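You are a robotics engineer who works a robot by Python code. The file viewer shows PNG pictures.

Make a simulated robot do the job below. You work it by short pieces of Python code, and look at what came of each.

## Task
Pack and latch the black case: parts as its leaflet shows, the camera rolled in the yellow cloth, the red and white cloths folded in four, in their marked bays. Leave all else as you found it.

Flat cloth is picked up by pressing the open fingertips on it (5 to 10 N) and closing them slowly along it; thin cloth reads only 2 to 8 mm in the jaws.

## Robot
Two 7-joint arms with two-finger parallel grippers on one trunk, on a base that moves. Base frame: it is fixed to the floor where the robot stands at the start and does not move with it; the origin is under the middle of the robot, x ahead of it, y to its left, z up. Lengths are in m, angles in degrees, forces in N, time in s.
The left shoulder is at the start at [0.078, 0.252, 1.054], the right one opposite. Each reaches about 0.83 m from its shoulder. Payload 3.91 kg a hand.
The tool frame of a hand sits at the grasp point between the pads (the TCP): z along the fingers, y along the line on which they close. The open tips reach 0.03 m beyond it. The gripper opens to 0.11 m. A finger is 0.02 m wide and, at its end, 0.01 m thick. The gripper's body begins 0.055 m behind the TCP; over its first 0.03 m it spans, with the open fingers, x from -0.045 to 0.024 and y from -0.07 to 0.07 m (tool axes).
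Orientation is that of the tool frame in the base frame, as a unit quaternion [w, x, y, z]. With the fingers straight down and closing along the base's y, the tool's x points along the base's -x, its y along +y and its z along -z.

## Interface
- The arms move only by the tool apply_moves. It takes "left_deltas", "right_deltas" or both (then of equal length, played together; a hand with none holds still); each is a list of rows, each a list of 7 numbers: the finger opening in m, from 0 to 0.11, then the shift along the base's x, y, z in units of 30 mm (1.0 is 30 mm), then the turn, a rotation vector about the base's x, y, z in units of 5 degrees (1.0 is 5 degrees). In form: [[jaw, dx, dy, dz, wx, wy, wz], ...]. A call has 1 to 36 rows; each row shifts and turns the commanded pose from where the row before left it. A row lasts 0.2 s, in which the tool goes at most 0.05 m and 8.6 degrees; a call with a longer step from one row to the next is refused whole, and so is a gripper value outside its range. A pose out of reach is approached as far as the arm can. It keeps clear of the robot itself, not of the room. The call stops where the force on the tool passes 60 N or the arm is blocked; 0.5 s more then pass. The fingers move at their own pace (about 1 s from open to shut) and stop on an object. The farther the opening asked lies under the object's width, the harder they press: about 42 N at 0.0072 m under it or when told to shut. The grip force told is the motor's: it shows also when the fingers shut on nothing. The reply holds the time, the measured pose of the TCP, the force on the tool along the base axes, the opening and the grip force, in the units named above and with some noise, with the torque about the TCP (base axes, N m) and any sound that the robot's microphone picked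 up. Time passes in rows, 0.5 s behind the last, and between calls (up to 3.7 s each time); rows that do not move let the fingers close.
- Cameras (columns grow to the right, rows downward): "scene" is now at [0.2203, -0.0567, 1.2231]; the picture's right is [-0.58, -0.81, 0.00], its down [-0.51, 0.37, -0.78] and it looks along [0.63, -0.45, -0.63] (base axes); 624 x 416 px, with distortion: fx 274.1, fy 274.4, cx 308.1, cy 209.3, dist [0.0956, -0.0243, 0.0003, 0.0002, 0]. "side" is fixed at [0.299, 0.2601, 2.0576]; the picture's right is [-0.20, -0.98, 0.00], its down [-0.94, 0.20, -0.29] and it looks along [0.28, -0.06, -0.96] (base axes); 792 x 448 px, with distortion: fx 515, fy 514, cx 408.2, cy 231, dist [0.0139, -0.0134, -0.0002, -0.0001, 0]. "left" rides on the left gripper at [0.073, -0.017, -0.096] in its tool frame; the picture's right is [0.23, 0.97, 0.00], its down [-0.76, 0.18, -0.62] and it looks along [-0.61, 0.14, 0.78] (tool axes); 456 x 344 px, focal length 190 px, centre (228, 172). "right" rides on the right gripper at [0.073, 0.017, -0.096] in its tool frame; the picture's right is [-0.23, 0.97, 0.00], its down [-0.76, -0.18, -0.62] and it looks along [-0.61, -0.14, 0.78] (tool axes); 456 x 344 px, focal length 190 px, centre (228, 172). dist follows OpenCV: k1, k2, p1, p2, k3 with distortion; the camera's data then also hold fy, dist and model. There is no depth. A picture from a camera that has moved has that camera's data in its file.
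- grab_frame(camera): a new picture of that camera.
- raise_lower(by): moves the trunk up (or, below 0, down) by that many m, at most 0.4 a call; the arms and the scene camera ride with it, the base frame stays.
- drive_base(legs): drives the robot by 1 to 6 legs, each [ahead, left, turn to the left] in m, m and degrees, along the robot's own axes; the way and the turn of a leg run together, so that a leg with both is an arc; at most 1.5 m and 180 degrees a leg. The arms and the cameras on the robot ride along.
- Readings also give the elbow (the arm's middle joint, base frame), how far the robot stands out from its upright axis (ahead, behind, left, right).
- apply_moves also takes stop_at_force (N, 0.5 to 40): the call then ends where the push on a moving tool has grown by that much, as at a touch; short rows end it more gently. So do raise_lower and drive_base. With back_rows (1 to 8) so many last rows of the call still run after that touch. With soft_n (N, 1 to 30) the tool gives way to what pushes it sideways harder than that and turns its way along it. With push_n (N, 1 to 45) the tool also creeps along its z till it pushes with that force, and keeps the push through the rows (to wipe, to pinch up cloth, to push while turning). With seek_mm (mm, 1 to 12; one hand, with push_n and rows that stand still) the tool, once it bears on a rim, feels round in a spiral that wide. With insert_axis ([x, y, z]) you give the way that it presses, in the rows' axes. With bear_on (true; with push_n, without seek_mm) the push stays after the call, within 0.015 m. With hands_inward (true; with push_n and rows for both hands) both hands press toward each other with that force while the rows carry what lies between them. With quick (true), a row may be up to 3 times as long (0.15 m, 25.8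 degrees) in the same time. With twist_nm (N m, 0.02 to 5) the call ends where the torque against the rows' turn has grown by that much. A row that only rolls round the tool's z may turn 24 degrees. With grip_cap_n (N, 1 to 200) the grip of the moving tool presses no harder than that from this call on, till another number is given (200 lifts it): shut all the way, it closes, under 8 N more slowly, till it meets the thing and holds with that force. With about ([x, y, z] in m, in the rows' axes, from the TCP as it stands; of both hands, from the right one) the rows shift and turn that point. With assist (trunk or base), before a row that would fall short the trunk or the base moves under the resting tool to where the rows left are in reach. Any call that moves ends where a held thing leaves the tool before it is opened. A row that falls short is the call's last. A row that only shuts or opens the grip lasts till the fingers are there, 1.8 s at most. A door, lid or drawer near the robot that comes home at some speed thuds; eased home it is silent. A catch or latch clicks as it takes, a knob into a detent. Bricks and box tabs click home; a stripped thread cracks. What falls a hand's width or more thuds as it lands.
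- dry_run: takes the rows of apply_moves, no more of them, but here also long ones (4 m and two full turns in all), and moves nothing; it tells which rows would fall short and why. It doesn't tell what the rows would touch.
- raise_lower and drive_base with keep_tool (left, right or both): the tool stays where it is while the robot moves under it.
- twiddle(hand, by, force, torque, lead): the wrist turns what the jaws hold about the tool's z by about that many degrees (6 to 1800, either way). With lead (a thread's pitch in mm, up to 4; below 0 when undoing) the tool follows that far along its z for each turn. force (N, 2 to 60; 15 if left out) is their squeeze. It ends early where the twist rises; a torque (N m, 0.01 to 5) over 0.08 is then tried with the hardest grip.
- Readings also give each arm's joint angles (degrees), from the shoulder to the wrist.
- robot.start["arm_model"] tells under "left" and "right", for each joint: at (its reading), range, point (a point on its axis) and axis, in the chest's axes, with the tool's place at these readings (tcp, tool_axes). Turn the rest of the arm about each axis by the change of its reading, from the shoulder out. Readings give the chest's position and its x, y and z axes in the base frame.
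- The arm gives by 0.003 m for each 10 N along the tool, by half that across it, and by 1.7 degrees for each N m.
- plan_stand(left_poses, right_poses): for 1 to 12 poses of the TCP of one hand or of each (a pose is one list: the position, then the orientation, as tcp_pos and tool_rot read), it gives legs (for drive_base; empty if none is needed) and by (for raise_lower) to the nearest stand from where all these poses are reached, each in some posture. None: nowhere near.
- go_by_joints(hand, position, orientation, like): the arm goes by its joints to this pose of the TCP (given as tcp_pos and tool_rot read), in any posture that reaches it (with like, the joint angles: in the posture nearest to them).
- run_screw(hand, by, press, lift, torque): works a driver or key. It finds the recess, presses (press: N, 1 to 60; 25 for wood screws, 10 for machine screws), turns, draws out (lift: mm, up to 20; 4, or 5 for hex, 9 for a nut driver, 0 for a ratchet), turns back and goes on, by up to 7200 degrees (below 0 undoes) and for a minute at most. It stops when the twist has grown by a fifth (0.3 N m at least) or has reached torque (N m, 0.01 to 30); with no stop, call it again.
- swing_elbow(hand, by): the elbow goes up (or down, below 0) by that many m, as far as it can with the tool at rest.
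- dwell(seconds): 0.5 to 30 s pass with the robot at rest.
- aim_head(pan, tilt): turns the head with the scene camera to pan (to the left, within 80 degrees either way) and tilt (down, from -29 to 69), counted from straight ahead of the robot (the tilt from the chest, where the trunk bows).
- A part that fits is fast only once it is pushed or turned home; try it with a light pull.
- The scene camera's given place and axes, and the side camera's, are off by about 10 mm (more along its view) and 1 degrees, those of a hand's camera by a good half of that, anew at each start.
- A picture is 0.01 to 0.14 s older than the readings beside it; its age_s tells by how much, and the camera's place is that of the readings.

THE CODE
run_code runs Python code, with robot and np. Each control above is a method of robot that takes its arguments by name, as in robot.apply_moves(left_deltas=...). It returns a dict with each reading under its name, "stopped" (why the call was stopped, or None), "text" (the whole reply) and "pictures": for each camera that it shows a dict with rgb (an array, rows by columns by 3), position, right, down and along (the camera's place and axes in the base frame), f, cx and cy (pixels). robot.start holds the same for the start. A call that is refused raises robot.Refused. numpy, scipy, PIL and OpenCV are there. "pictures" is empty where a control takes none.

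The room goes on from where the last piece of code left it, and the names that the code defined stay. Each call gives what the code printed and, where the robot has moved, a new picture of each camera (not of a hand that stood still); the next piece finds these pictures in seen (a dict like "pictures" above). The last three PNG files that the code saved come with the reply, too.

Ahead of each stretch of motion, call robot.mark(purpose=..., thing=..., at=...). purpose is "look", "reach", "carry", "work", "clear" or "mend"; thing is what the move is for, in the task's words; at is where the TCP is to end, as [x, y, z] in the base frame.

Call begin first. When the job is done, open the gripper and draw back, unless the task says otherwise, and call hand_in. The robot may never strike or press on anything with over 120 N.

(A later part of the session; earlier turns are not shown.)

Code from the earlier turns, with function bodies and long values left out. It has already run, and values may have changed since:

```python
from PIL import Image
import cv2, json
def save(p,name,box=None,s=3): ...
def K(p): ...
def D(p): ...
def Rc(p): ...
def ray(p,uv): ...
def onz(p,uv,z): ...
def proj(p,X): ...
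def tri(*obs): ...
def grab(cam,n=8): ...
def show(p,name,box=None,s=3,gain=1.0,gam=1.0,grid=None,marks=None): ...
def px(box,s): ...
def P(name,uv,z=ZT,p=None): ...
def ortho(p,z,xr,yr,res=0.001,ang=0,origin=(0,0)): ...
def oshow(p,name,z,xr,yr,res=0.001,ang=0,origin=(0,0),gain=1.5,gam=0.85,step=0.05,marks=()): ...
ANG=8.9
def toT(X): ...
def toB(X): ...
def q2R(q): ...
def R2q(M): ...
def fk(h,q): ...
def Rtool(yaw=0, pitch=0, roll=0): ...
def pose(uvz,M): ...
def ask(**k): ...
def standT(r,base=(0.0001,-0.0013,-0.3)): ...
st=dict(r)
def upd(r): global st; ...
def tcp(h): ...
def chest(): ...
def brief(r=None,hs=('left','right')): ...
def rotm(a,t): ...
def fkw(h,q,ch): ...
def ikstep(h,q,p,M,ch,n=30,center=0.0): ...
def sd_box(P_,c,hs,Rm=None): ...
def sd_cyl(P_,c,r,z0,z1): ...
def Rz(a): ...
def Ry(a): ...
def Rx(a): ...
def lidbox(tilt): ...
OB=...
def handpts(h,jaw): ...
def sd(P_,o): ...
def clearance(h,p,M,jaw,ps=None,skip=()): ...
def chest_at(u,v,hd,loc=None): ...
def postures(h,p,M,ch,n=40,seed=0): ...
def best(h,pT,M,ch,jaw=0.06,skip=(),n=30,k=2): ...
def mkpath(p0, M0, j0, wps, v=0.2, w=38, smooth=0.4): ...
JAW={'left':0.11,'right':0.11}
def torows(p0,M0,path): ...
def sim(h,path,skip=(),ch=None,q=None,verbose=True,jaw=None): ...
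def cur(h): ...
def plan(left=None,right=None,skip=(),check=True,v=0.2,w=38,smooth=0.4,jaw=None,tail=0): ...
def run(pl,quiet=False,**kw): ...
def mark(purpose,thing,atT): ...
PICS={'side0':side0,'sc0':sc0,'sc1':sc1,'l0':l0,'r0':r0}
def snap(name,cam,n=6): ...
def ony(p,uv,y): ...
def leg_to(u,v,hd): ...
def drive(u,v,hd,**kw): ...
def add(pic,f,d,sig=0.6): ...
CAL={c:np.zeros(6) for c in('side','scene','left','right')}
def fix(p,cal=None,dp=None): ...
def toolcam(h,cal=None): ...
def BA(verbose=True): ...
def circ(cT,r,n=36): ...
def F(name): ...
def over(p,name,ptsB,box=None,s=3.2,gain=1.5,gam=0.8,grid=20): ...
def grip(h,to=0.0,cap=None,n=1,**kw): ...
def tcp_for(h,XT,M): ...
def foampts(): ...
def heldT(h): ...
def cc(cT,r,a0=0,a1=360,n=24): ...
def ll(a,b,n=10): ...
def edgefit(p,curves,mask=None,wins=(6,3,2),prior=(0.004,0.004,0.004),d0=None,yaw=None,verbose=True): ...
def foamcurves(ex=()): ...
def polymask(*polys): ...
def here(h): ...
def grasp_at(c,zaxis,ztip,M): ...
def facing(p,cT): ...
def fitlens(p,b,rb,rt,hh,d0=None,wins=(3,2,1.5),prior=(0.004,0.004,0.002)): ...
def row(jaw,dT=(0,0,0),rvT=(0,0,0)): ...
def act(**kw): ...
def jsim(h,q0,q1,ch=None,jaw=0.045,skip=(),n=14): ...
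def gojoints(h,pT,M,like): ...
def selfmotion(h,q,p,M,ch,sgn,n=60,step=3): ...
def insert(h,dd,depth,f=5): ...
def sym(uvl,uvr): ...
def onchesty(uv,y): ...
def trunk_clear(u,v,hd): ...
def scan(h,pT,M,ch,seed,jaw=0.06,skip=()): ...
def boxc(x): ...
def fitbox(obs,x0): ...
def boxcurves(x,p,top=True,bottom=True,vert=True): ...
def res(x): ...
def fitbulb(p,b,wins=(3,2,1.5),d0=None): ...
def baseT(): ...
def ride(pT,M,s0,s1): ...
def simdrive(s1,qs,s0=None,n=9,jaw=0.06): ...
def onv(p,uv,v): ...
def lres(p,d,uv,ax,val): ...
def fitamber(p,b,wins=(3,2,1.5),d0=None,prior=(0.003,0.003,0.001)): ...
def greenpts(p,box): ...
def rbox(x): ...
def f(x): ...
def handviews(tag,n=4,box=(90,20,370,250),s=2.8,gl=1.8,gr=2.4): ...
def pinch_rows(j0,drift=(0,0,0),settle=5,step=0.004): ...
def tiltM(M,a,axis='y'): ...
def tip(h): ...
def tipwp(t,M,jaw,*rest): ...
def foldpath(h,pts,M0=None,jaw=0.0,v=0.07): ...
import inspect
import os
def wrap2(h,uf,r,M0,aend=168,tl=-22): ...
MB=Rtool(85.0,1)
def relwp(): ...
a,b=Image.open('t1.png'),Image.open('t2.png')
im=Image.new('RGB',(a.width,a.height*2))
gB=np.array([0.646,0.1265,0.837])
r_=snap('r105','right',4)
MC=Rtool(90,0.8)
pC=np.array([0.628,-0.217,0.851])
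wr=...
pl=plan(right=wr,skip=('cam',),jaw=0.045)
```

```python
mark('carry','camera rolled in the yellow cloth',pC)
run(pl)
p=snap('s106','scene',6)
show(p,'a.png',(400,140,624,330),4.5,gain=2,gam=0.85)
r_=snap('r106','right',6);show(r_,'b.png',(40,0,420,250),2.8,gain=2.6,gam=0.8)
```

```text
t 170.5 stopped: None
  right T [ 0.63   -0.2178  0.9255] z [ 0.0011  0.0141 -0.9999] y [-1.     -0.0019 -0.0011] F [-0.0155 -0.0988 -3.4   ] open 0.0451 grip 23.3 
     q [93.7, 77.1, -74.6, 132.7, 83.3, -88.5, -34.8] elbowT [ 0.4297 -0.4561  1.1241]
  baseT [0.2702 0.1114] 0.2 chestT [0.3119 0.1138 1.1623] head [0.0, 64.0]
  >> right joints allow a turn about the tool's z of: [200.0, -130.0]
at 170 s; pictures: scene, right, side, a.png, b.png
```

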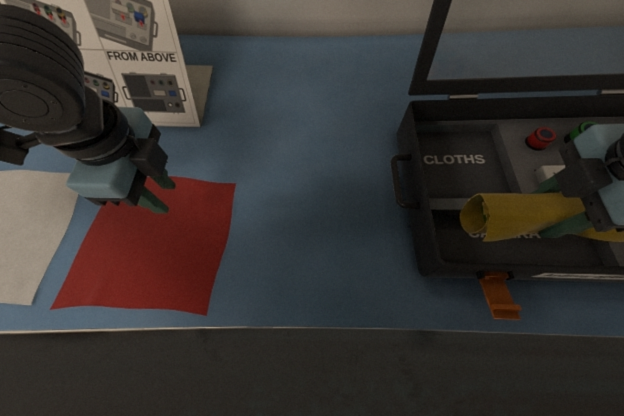

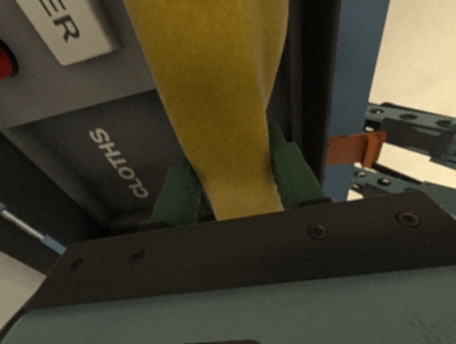

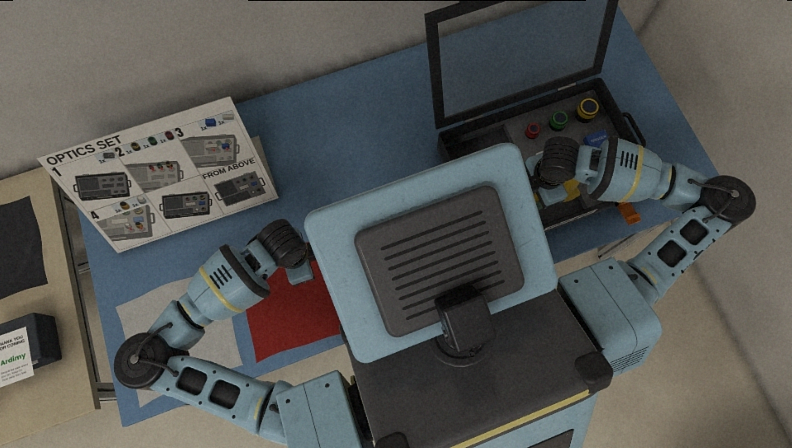

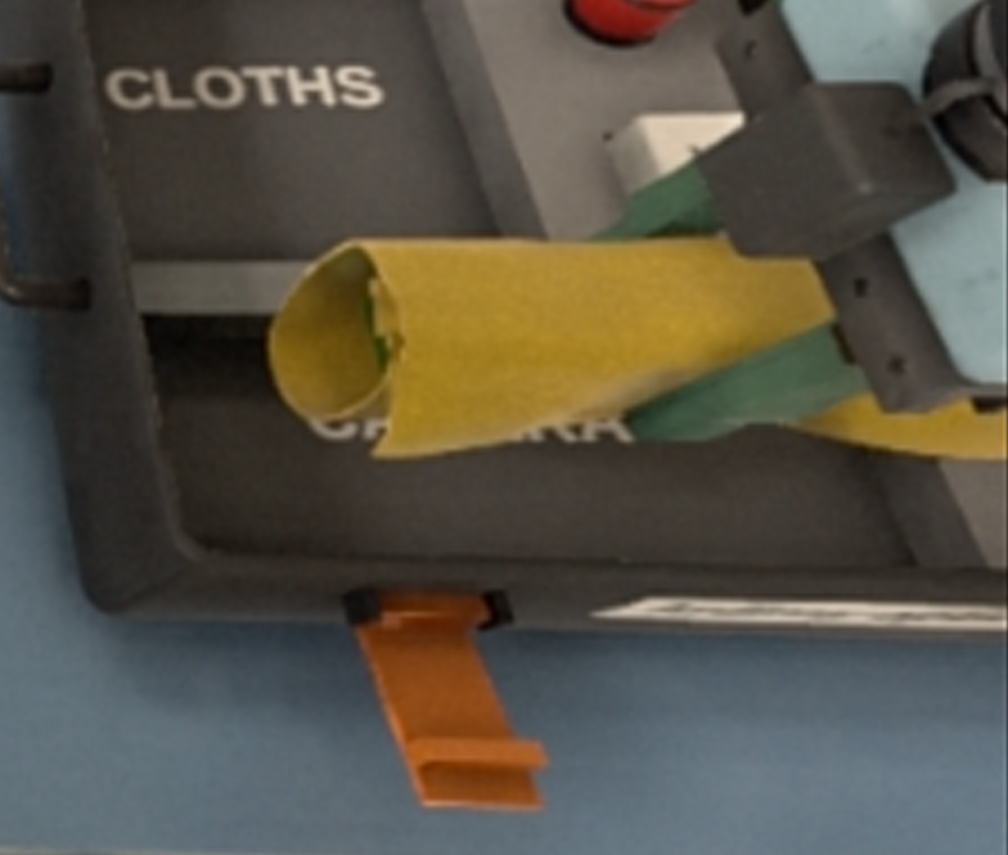

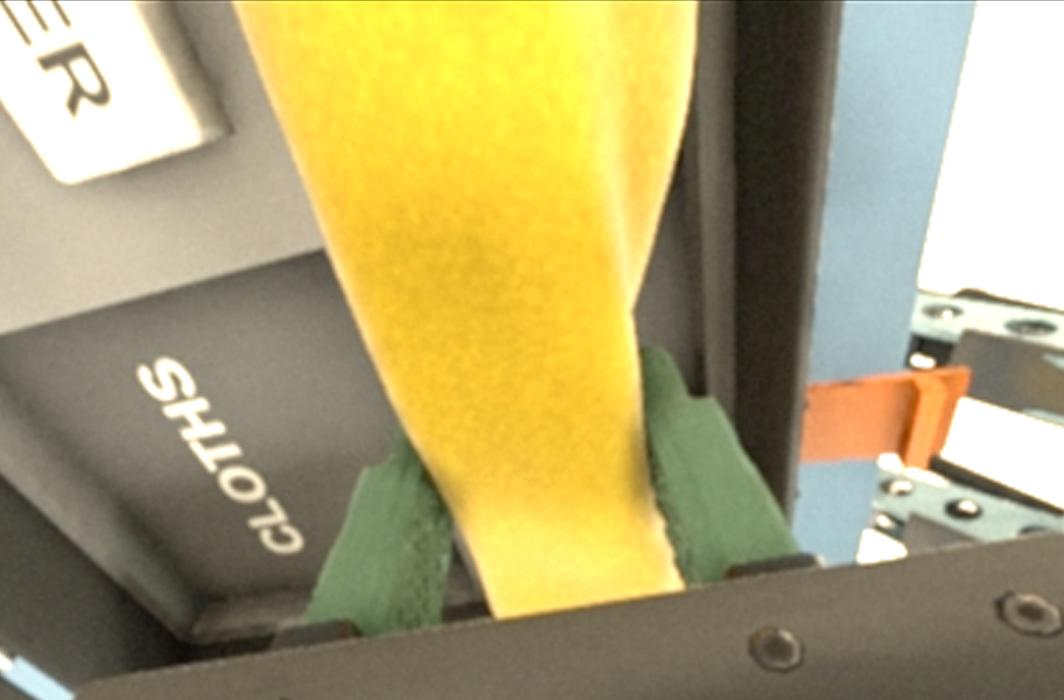

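```python
oshow(F('r106'),'t1.png',0.833,(0.54,0.78),(-0.36,-0.06),0.0005,ANG,step=0.02,gain=2.6,marks=[here('right')[:2]])
oshow(F('r106'),'t2.png',0.885,(0.54,0.78),(-0.36,-0.06),0.0005,ANG,step=0.02,gain=2.6,marks=[here('right')[:2]])
a,b=Image.open('t1.png'),Image.open('t2.png');im=Image.new('RGB',(a.width*2,a.height));im.paste(a,(0,0));im.paste(b,(a.width,0));im=im.resize((int(im.width*1.4),int(im.height*1.4)));im.save('h.png')
os.remove('t1.png');os.remove('t2.png')
```

```text
at 170 s; pictures: h.png
```

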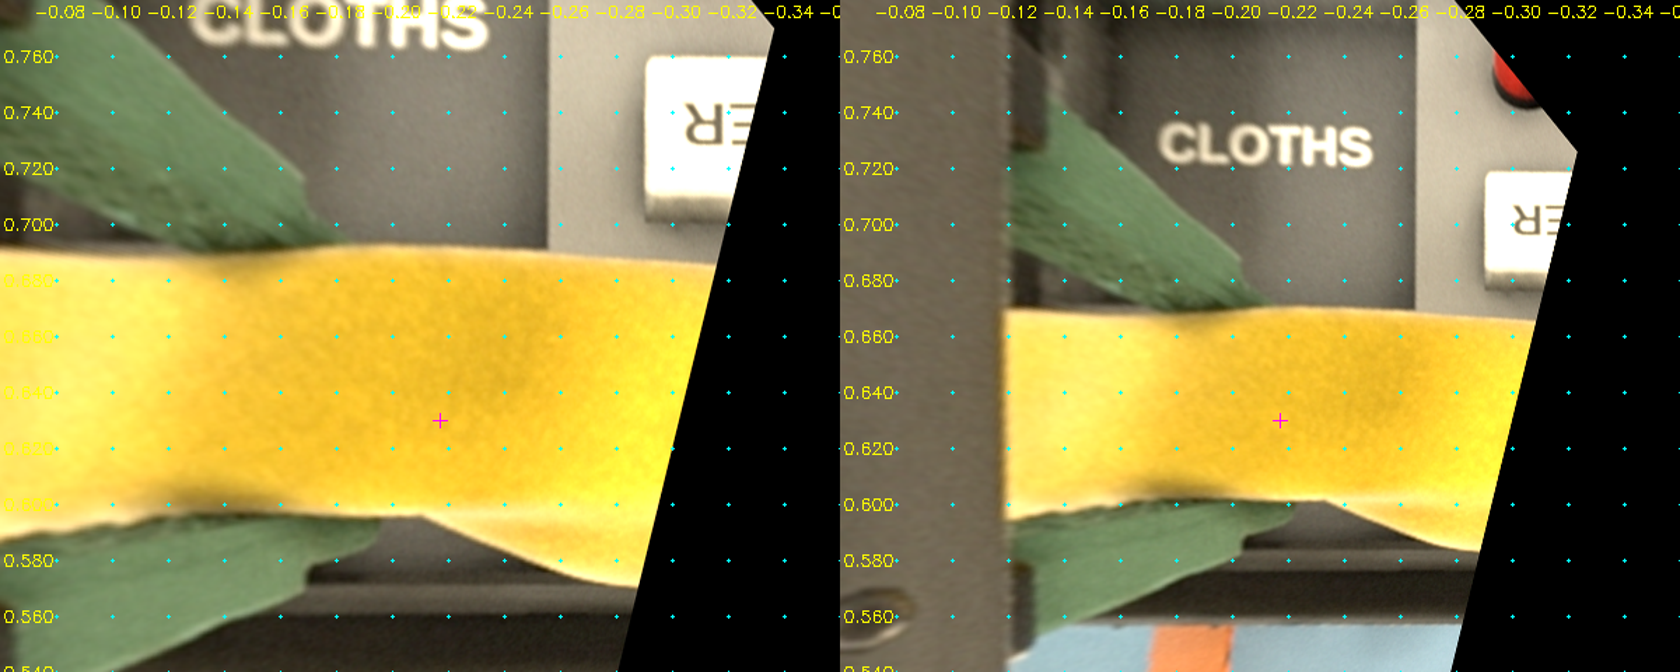

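```python
pC=np.array([0.6245,-0.2165,0.851])
mark('carry','camera rolled in the yellow cloth',pC)
run(plan(right=[(pC+[0,0,0.04],MC,0.0,0.07),(pC+[0,0,0.009],MC,0.0,0.05)],check=False),quiet=True)
print(np.round(toT(st['right_ft_force']),2),here('right'))
r=run(plan(right=[(pC+[0,0,-0.008],MC,0.0,0.015)],check=False,smooth=0.2),stop_at_force=3)
```

```text
[-0.11 -0.08 -3.3 ] [ 0.6245 -0.2165  0.86  ]
t 174.0 stopped: stopped in row 6 (right hand): the force on the tool changed by as much as was asked; the commanded pose now lies on the row's line, as far along as the tool got
  right T [ 0.6249 -0.2169  0.8504] z [-0.0002  0.0156 -0.9999] y [-1.     -0.0004  0.0002] F [-0.1143 -0.0833 -2.2   ] open 0.0451 grip 23.6 
     q [84.5, 75.4, -79.5, 130.0, 72.3, -79.6, -34.5] elbowT [ 0.4312 -0.4522  1.1011]
  baseT [0.2702 0.1114] 0.2 chestT [0.3118 0.1139 1.1623] head [0.0, 64.0]
  >> right joints allow a turn about the tool's z of: [200.0, -140.0]
  >> stopped in row 6 (right hand): the force on the tool changed by as much as was asked; the commanded pose now lies on the row's line, as far along as the tool got
at 174 s; pictures: scene, right, side
```

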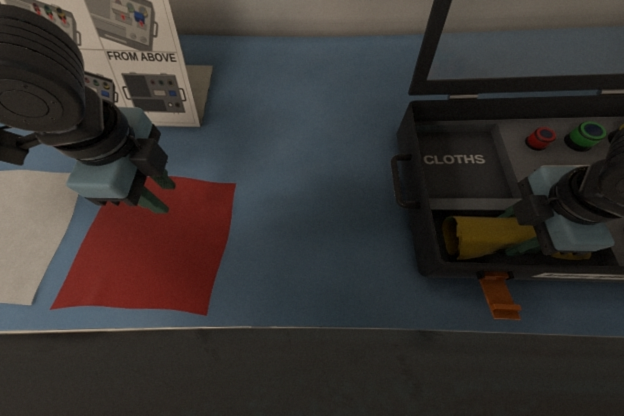

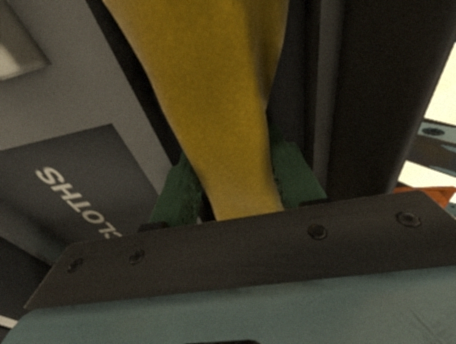

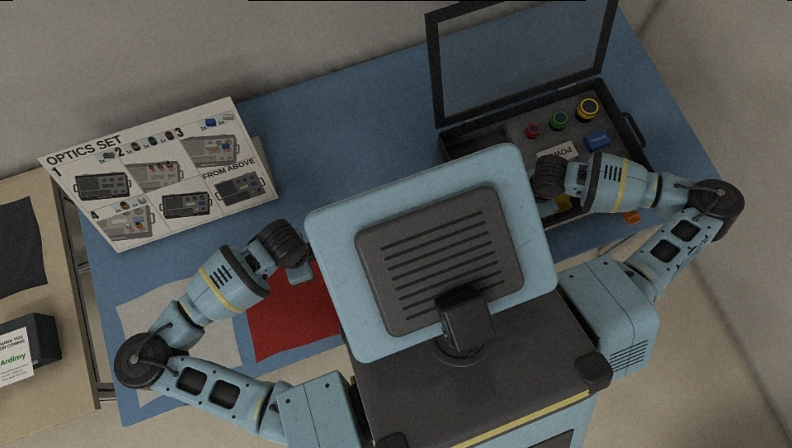

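```python
sp=F('side0')
for uv in [(100,410),(80,200),(0,428),(55,320),(60,360)]:
    print(uv,[np.round(toT(onz(sp,uv,z)),3).tolist() for z in (0.7,0.8)])
print(st['stands out'])
show(PICS['side0'],'a.png',(0,100,260,448),3,gain=1.4)
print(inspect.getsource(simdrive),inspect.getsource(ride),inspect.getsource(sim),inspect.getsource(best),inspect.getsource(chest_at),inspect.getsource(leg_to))
```

```text
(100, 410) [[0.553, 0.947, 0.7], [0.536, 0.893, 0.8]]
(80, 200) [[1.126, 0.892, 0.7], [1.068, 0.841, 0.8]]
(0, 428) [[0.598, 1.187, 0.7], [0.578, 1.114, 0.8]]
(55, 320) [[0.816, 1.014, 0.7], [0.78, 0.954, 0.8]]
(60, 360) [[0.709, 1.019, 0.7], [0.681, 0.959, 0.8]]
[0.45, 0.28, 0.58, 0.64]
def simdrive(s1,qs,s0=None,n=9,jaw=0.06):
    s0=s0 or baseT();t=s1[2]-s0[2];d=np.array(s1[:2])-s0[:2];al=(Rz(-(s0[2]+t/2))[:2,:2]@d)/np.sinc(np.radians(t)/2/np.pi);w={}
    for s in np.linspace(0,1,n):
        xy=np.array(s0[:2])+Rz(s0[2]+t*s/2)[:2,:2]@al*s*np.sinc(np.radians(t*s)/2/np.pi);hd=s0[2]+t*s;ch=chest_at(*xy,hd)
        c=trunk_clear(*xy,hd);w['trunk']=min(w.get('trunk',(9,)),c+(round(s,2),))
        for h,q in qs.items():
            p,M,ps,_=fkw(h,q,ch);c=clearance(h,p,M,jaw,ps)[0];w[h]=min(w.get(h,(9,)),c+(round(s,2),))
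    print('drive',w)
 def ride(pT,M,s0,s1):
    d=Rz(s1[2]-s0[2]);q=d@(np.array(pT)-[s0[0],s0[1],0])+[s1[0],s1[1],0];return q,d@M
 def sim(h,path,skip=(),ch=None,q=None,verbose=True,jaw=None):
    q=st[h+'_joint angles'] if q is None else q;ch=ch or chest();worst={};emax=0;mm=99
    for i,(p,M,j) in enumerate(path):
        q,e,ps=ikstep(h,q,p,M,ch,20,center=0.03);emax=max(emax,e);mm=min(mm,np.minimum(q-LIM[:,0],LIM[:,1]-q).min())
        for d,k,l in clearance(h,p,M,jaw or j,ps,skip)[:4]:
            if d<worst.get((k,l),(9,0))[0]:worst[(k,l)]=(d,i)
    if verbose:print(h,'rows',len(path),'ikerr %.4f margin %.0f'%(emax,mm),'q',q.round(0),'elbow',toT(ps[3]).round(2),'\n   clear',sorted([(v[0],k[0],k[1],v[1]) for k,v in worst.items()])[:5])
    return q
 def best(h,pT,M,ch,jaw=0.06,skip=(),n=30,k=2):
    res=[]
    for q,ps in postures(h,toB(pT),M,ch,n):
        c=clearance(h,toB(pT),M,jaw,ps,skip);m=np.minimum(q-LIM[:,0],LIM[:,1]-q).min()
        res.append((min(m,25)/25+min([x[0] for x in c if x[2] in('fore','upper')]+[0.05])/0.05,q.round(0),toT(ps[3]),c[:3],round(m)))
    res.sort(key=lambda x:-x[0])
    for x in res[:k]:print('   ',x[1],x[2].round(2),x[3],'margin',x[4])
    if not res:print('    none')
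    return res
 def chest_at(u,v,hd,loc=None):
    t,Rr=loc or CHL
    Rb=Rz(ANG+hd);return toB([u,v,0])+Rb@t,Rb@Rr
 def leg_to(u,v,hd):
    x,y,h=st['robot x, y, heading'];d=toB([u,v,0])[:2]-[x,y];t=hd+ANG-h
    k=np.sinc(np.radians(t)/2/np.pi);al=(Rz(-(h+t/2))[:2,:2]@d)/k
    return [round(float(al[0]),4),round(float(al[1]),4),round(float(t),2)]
at 174 s; pictures: a.png
```

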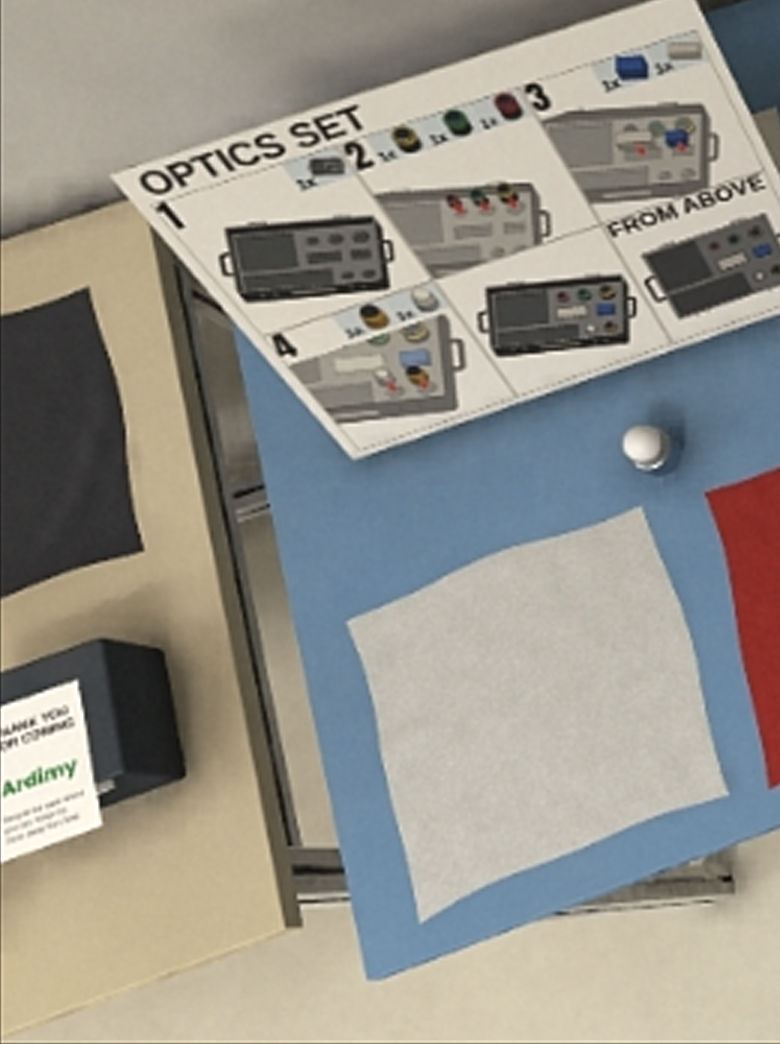

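```python
OB['cam']=('b',[0.628,-0.221,0.832],[0.025,0.105,0.02],None)
OB['tab2']=('b',[0.85,1.4,0.86],[0.32,0.5,0.10],None)
MLr=Rtool(-93,1);MRd=Rtool(87,1)
pR0=here('right')
JAW['right']=0.062
def w_():
    wr=[(pR0+[-0.003,0,0.045],MC,0.068,0.08),(pR0+[0,0.02,0.105],MC,0.06,0.15),(np.array([0.625,-0.03,0.95]),MRd,0.04),(np.array([0.624,0.028,0.90]),MRd,0.036)]
    wl=[(None,None,None,0.2,0.8),(np.array([0.635,0.196,0.90]),MLr,0.036,0.1)]
    return wl,wr
wl,wr=w_()
pl=plan(left=wl,right=wr,skip=('cam','foam'))
```

```text
left rows 14 ikerr 0.0000 margin 15 q [103.  30. -90. 124.  78. -90.   1.] elbow [0.63 0.51 1.09] 
   clear [(0.073, 'table', 'finger', 13), (0.153, 'leaf', 'hand', 0), (0.205, 'hL', 'hand', 13), (0.21, 'leaf', 'fore', 12), (0.23, 'wL', 'hand', 13)]
right rows 14 ikerr 0.0000 margin 8 q [ 98.  31. -86. 127.  76. -94.   8.] elbow [ 0.62 -0.28  1.07] 
   clear [(0.0, 'wF', 'finger', 2), (0.027, 'table', 'finger', 0), (0.033, 'latchL', 'finger', 1), (0.037, 'wL', 'finger', 9), (0.044, 'hL', 'finger', 11)]
dry: every row is in reach
at 174 s; pictures: scene, side
```

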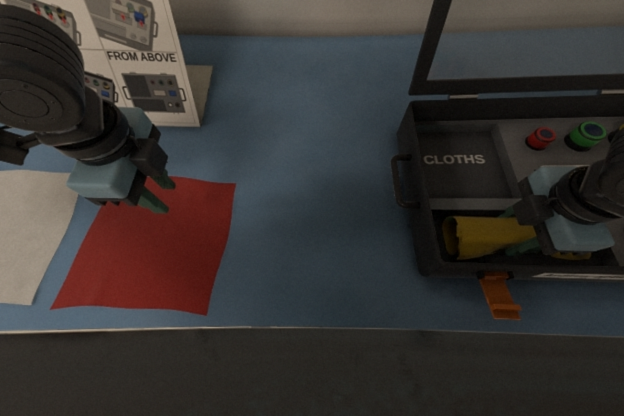

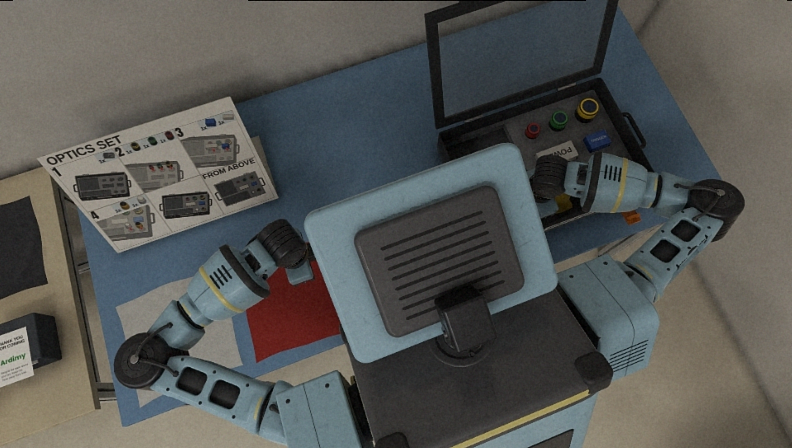

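```python
OB['wF']=('b',[0.561,-0.3,0.843],[0.004,0.231,0.041],None)
mark('clear','camera rolled in the yellow cloth',[0.624,0.028,0.90])
act(right_deltas=[row(0.062)])
wl,wr=w_()
run(plan(left=wl,right=wr,check=False))
p=snap('s107','scene',6)
show(p,'a.png',(400,90,624,330),4,gain=2,gam=0.85)
```

```text
t 174.5 stopped: None
  right T [ 0.625  -0.2169  0.8505] z [-0.0002  0.0156 -0.9999] y [-1.     -0.0004  0.0002] F [-0.3273 -0.1512 -0.2   ] open 0.0621 grip 0.0 
     q [84.5, 75.4, -79.4, 130.0, 72.3, -79.6, -34.5] elbowT [ 0.4312 -0.4522  1.1011]
  baseT [0.2702 0.1114] 0.2 chestT [0.3117 0.114  1.1624] head [0.0, 64.0]
  >> right joints allow a turn about the tool's z of: [200.0, -140.0]
t 177.8 stopped: None
  left T [0.6353 0.1956 0.8997] z [-0.0058 -0.015  -0.9999] y [ 0.9986 -0.0535 -0.005 ] F [-0.3119 -0.0524  0.    ] open 0.0342 grip 0.1 
     q [99.4, 29.9, -85.9, 123.7, 76.8, -93.4, -0.5] elbowT [0.6208 0.5072 1.073 ]
  right T [0.6235 0.0283 0.8995] z [ 0.0024  0.0097 -0.9999] y [-0.9986  0.0534 -0.0019] F [ 0.3952 -0.0619  0.    ] open 0.036 grip 0.1 
     q [94.5, 30.4, -81.6, 126.7, 74.2, -98.0, 7.1] elbowT [ 0.6152 -0.2794  1.0511]
  baseT [0.2702 0.1114] 0.2 chestT [0.3118 0.1139 1.1622] head [0.0, 64.0]
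  >> left joints allow a turn about the tool's z of: [170.0, -180.0]
  >> right joints allow a turn about the tool's z of: [170.0, -180.0]
at 178 s; pictures: scene, right, left, side, a.png
```

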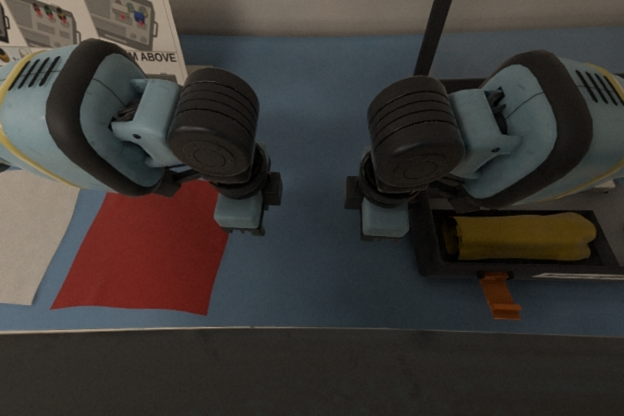

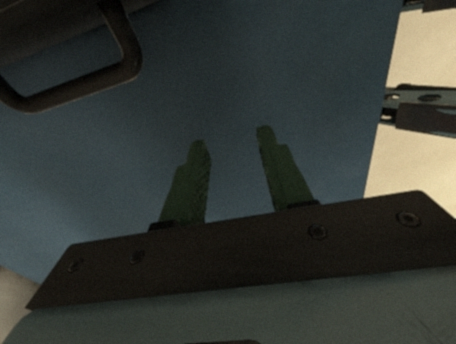

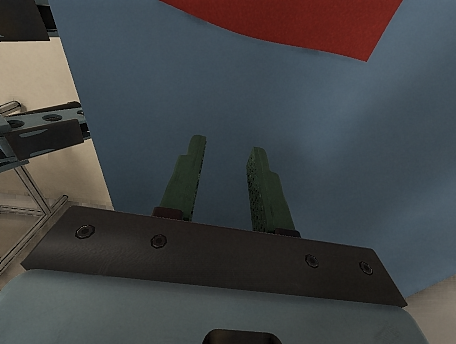

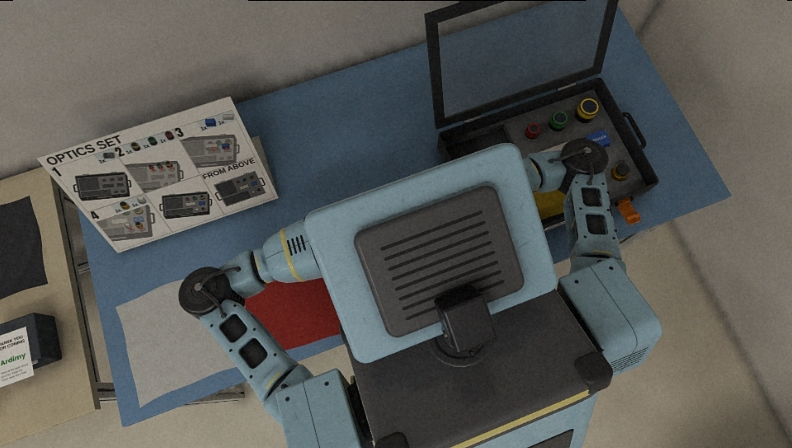

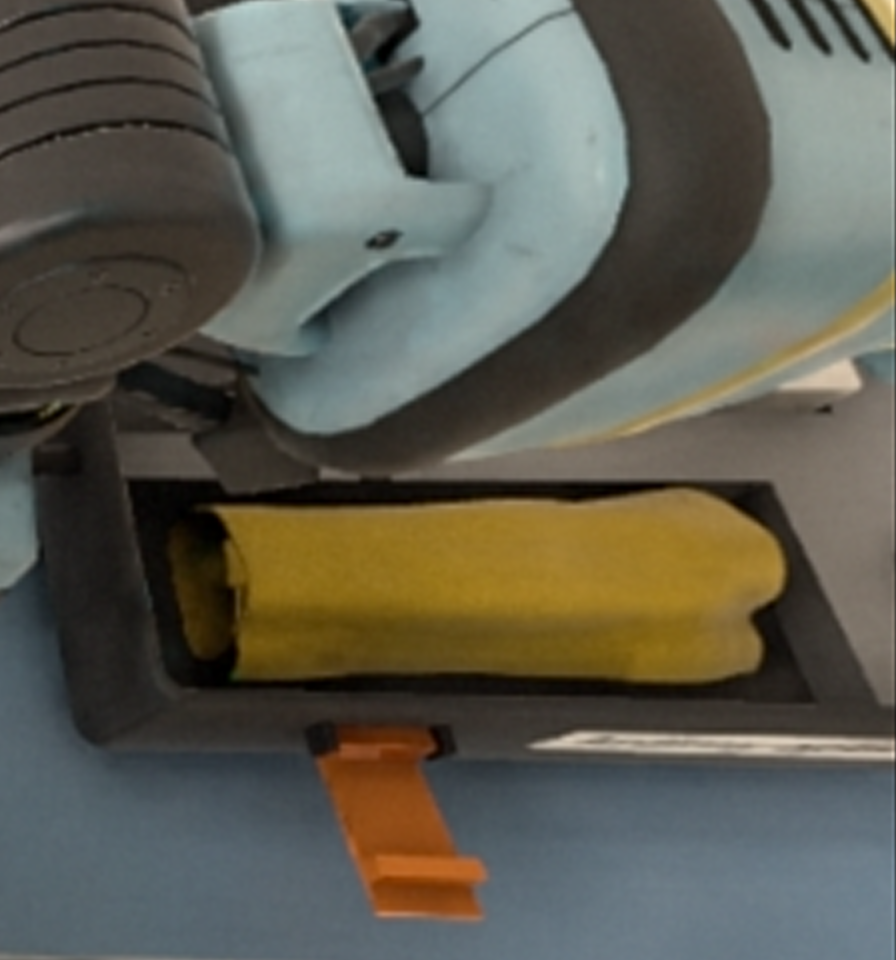

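```python
def outline(pn,col,xr,yr,z=0.798,res=0.0005):
    a=ortho(F(pn) if isinstance(pn,str) else pn,z,xr,yr,res,ANG)
    R_,G_,B_=a[...,0],a[...,1],a[...,2]
    m=(R_>1.6*G_)&(R_>1.6*B_)&(R_>30) if col=='red' else (R_>B_*0.98)&(R_<1.3*G_)&(G_>60)
    m=cv2.morphologyEx(m.astype(np.uint8),cv2.MORPH_OPEN,np.ones((5,5),np.uint8))
    n,lab,stt,_=cv2.connectedComponentsWithStats(m);k=1+stt[1:,4].argmax();m=lab==k
    return m,xr,yr,res
def spanu(o,v):
    m,xr,yr,res=o;c=m[:,int(round((yr[1]-v)/res))];i=np.where(c)[0]
    return (xr[1]-i.max()*res,xr[1]-i.min()*res) if len(i) else (np.nan,np.nan)
def spanv(o,u):
    m,xr,yr,res=o;c=m[int(round((xr[1]-u)/res))];i=np.where(c)[0]
    return (yr[1]-i.max()*res,yr[1]-i.min()*res) if len(i) else (np.nan,np.nan)
for pn in('s101','s100','sc13'):
    o=outline(pn,'red',(0.485,0.8),(0.24,0.55))
    print(pn,[(v,np.round(spanu(o,v),4).tolist(),round(np.mean(spanu(o,v)),4)) for v in(0.29,0.315,0.36,0.40,0.44,0.485,0.505)])
    print('   ',[(u,np.round(spanv(o,u),4).tolist()) for u in(0.52,0.57,0.63,0.69,0.74)])
oshow(F('s101'),'a.png',0.798,(0.47,0.8),(0.24,0.65),0.0005,ANG,step=0.02)
simdrive((0.27,0.3975,0.0),{h:np.array(st[h+'_joint angles']) for h in('left','right')},jaw=0.036)
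```

```text
s101 [(0.29, [0.4995, 0.7475], np.float64(0.6235)), (0.315, [0.5045, 0.7495], np.float64(0.627)), (0.36, [0.51, 0.7585], np.float64(0.6342)), (0.4, [0.511, 0.763], np.float64(0.637)), (0.44, [0.5145, 0.7605], np.float64(0.6375)), (0.485, [0.517, 0.7595], np.float64(0.6382)), (0.505, [0.5155, 0.761], np.float64(0.6382))]
    [(0.52, [0.2835, 0.5285]), (0.57, [0.2785, 0.524]), (0.63, [0.269, 0.5205]), (0.69, [0.269, 0.5125]), (0.74, [0.2685, 0.5125])]
s100 [(0.29, [0.4995, 0.7475], np.float64(0.6235)), (0.315, [0.5045, 0.7495], np.float64(0.627)), (0.36, [0.51, 0.7585], np.float64(0.6342)), (0.4, [0.511, 0.763], np.float64(0.637)), (0.44, [0.5145, 0.7605], np.float64(0.6375)), (0.485, [0.517, 0.76], np.float64(0.6385)), (0.505, [0.5155, 0.761], np.float64(0.6382))]
    [(0.52, [0.2835, 0.5285]), (0.57, [0.2785, 0.524]), (0.63, [0.269, 0.5205]), (0.69, [0.2685, 0.5125]), (0.74, [0.2685, 0.5125])]
sc13 [(0.29, [0.5, 0.7475], np.float64(0.6238)), (0.315, [0.5045, 0.7495], np.float64(0.627)), (0.36, [0.51, 0.758], np.float64(0.634)), (0.4, [0.511, 0.763], np.float64(0.637)), (0.44, [0.5145, 0.7605], np.float64(0.6375)), (0.485, [0.517, 0.7595], np.float64(0.6382)), (0.505, [0.516, 0.761], np.float64(0.6385))]
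    [(0.52, [0.2835, 0.5285]), (0.57, [0.2785, 0.524]), (0.63, [0.269, 0.5205]), (0.69, [0.269, 0.513]), (0.74, [0.2685, 0.5125])]
drive {'trunk': (0.177, 'table', np.float64(0.0)), 'left': (0.074, 'table', 'finger', np.float64(0.0)), 'right': (0.053, 'hL', 'finger', np.float64(0.0))}
at 178 s; pictures: a.png
```

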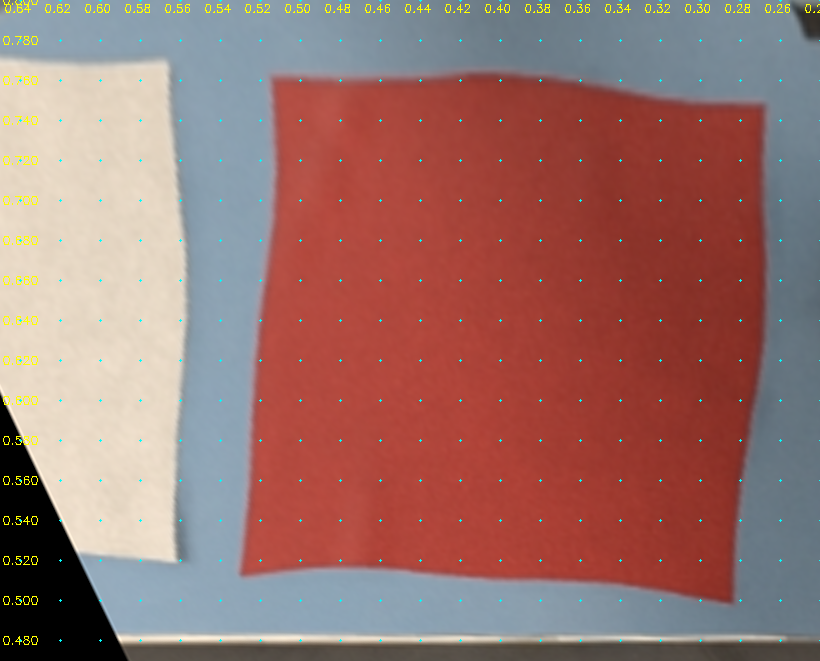

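```python
mark('reach','red cloth',[0.637,0.479,0.90])
drive(0.27,0.396,0.0)
p=snap('s108','scene',6);l=snap('l108','left',4);r_=snap('r108','right',4)
for pn in('s108','l108','r108'):
    o=outline(pn,'red',(0.485,0.8),(0.24,0.55))
    print(pn,[(v,np.round(spanu(o,v),4).tolist()) for v in(0.29,0.315,0.36,0.40,0.44,0.485,0.505)])
    print('   ',[(u,np.round(spanv(o,u),4).tolist()) for u in(0.52,0.57,0.63,0.69,0.74)])
def duo(a,b,z,ur,vr,res=0.0005,ga=1.8,gb=2.4,marks=(),file='h.png',step=0.02):
    oshow(F(a),'t1.png',z,ur,vr,res,ANG,step=step,gain=ga,marks=marks);oshow(F(b),'t2.png',z,ur,vr,res,ANG,step=step,gain=gb,marks=marks)
    A,B=Image.open('t1.png'),Image.open('t2.png');im=Image.new('RGB',(A.width*2,A.height));im.paste(A,(0,0));im.paste(B,(A.width,0));im.save(file);os.remove('t1.png');os.remove('t2.png')
duo('l108','r108',0.798,(0.47,0.8),(0.22,0.58),marks=[here('left')[:2],here('right')[:2]])
```

```text
leg [0.0003, 0.2846, -0.2]
t 180.9 stopped: None
  left T [0.6352 0.4786 0.8997] z [-0.0059 -0.015  -0.9999] y [ 0.9983 -0.0578 -0.005 ] F [-0.1916 -0.5773 -0.3   ] open 0.0342 grip 0.1 
     q [99.4, 29.9, -85.9, 123.7, 76.8, -93.4, -0.5] elbowT [0.622  0.7904 1.0729]
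  right T [0.6225 0.3112 0.8998] z [ 0.0028  0.0125 -0.9999] y [-0.9983  0.0577 -0.002 ] F [ 0.0155  0.0988 -0.2   ] open 0.036 grip 0.0 
     q [94.5, 30.4, -81.5, 126.7, 74.2, -98.0, 7.1] elbowT [0.6137 0.0029 1.052 ]
  baseT [0.2681 0.3955] 0.1 chestT [0.311  0.3975 1.1622] head [0.0, 64.0]
s108 [(0.29, [0.4995, 0.6235]), (0.315, [0.504, 0.6905]), (0.36, [0.51, 0.759]), (0.4, [0.511, 0.7625]), (0.44, [0.5145, 0.7615]), (0.485, [0.517, 0.688]), (0.505, [0.5155, 0.6355])]
    [(0.52, [0.2845, 0.531]), (0.57, [0.279, 0.526]), (0.63, [0.274, 0.522]), (0.69, [0.3075, 0.482]), (0.74, [0.3285, 0.458])]
l108 [(0.29, [0.4975, 0.7065]), (0.315, [0.502, 0.6985]), (0.36, [0.5075, 0.7575]), (0.4, [0.5085, 0.761]), (0.44, [0.5125, 0.759]), (0.485, [0.5145, 0.7585]), (0.505, [0.513, 0.7595])]
    [(0.52, [0.288, 0.528]), (0.57, [0.374, 0.523]), (0.63, [0.282, 0.5195]), (0.69, [0.2785, 0.512]), (0.74, [0.364, 0.5115])]
r108 [(0.29, [0.493, 0.7415]), (0.315, [0.4955, 0.7435]), (0.36, [0.5025, 0.7525]), (0.4, [0.503, 0.758]), (0.44, [0.506, 0.699]), (0.485, [0.5085, 0.7175]), (0.505, [nan, nan])]
    [(0.52, [0.289, 0.496]), (0.57, [0.283, 0.3785]), (0.63, [0.2735, 0.491]), (0.69, [0.2735, 0.4885]), (0.74, [0.273, 0.399])]
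at 181 s; pictures: scene, right, left, side, h.png
```

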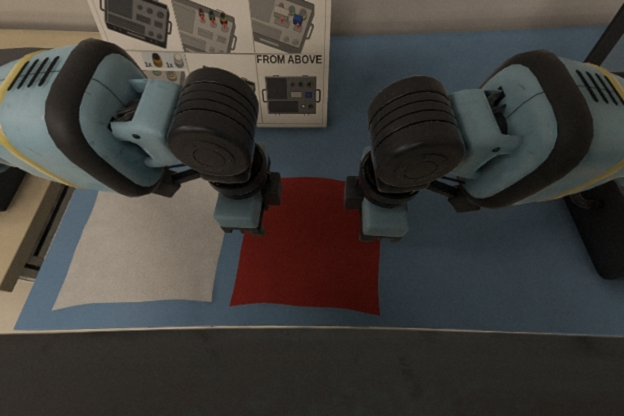

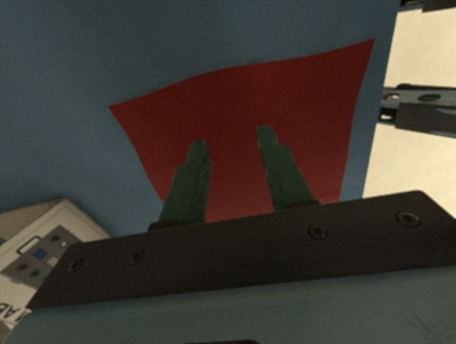

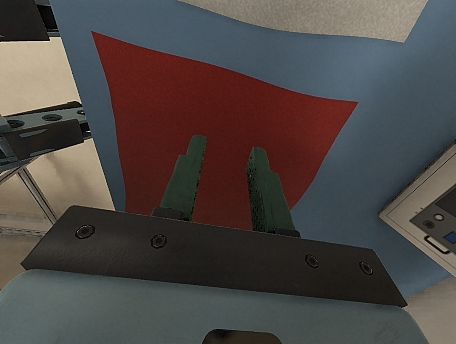

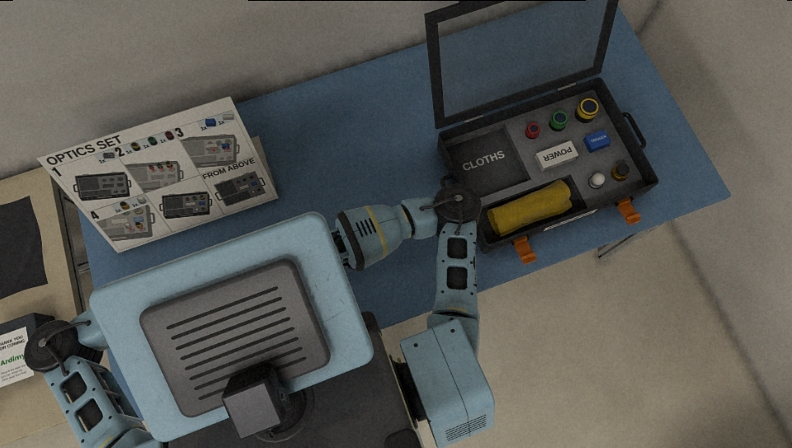

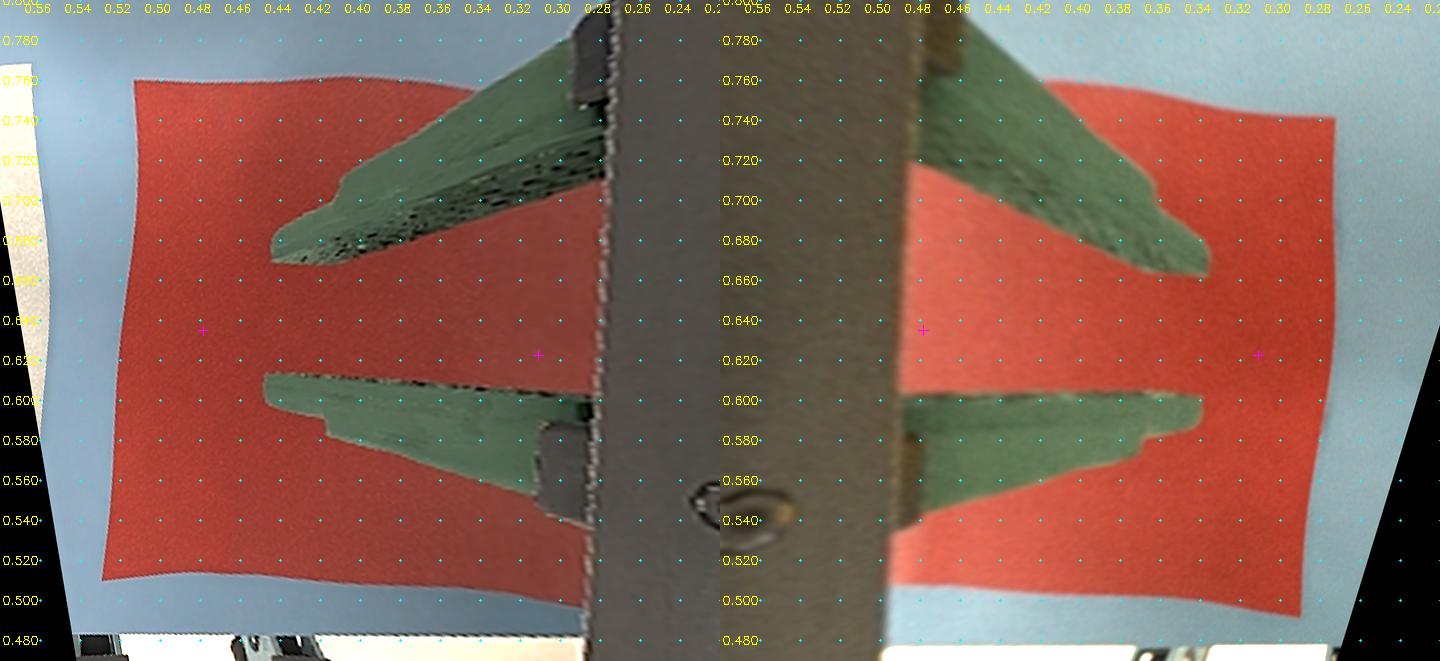

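```python
aL=np.array([0.635,0.479,0.8365]);aR=np.array([0.6195,0.315,0.835])
MLr=Rtool(-93.3,1);MRd=Rtool(86.7,1)
mark('reach','red cloth',aL)
run(plan(left=[(aL,MLr,0.032,0.08)],right=[(aR,MRd,0.032,0.08)],check=False),quiet=True)
mark('work','red cloth',aL-[0,0,0.006])
act(left_deltas=pinch_rows(0.032,settle=4),right_deltas=pinch_rows(0.032,settle=4),push_n=7,grip_cap_n=25)
handviews('109',box=(40,0,416,250),s=2.2)
```

```text
t 190.3 stopped: None
  left T [0.6346 0.4794 0.8304] z [-0.0003 -0.0156 -0.9999] y [ 0.9983 -0.0591  0.0007] F [-0.2559  0.951   6.9   ] open 0.0019 grip 26.0 
     q [92.6, 29.8, -91.1, 119.7, 66.9, -88.2, -3.1] elbowT [0.6095 0.7891 1.0369]
  right T [0.6181 0.3167 0.8297] z [-0.0054  0.0162 -0.9999] y [-0.9986  0.0534  0.0063] F [-3.8875 -0.9095  7.3   ] open 0.0 grip 1.7 
     q [87.6, 30.1, -87.2, 122.5, 64.3, -92.3, 4.2] elbowT [0.5993 0.0055 1.0148]
  baseT [0.2681 0.3958] 0.1 chestT [0.3103 0.3982 1.1621] head [0.0, 64.0]
  >> left joints allow a turn about the tool's z of: [180.0, -190.0]
  >> right joints allow a turn about the tool's z of: [180.0, -190.0]
at 190 s; pictures: scene, right, left, side, h.png
```

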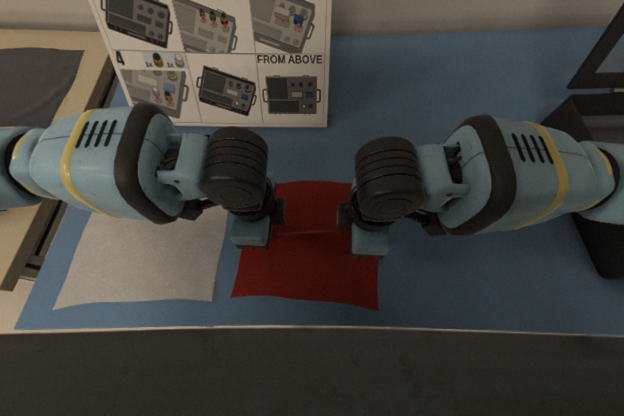

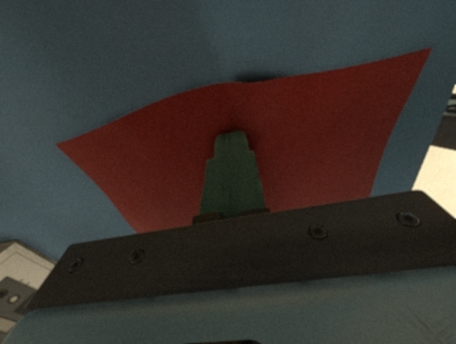

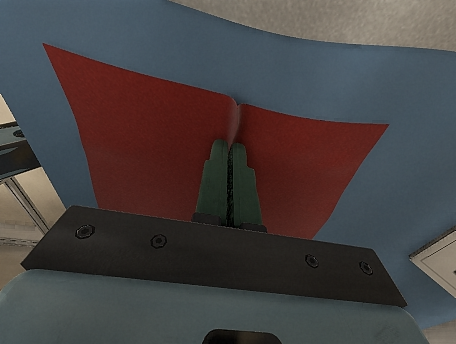

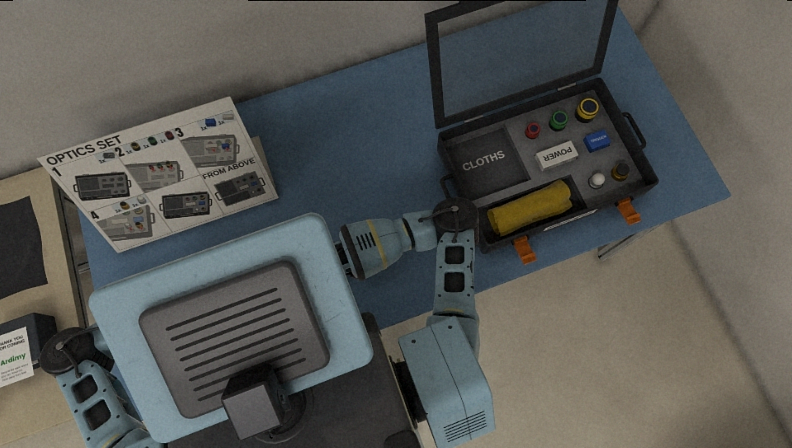

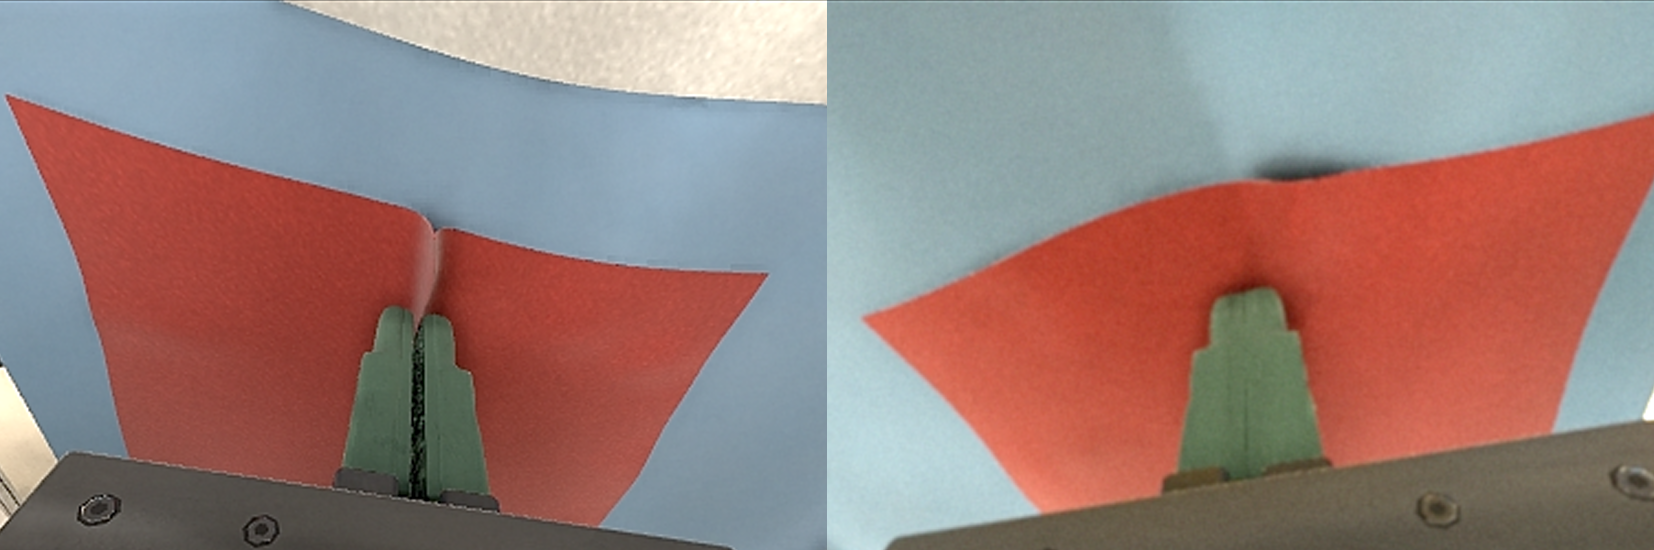

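```python
for h in('left','right'):print(h,np.round(toT(st[h+'_ft_force']),2),np.round(toT(st[h+'_ft_torque']),3))
duo('l109','r109',0.798,(0.47,0.8),(0.22,0.58),marks=[here('left')[:2],here('right')[:2]])
print(CAL)
```

```text
left [-0.26  0.95  6.9 ] [0.031 0.005 0.01 ]
right [-3.89 -0.91  7.3 ] [-0.077  0.154  0.   ]
{'side': array([ 0.0039,  0.0052,  0.002 , -0.0045,  0.0024, -0.0039]), 'scene': array([ 0.0011, -0.01  ,  0.0162,  0.0151,  0.0096, -0.    ]), 'left': array([ 0.0024, -0.0042, -0.0005, -0.0002,  0.0111,  0.0021]), 'right': array([-0.0007, -0.0001,  0.0057,  0.0022,  0.0073, -0.008 ])}
at 190 s; pictures: h.png
```

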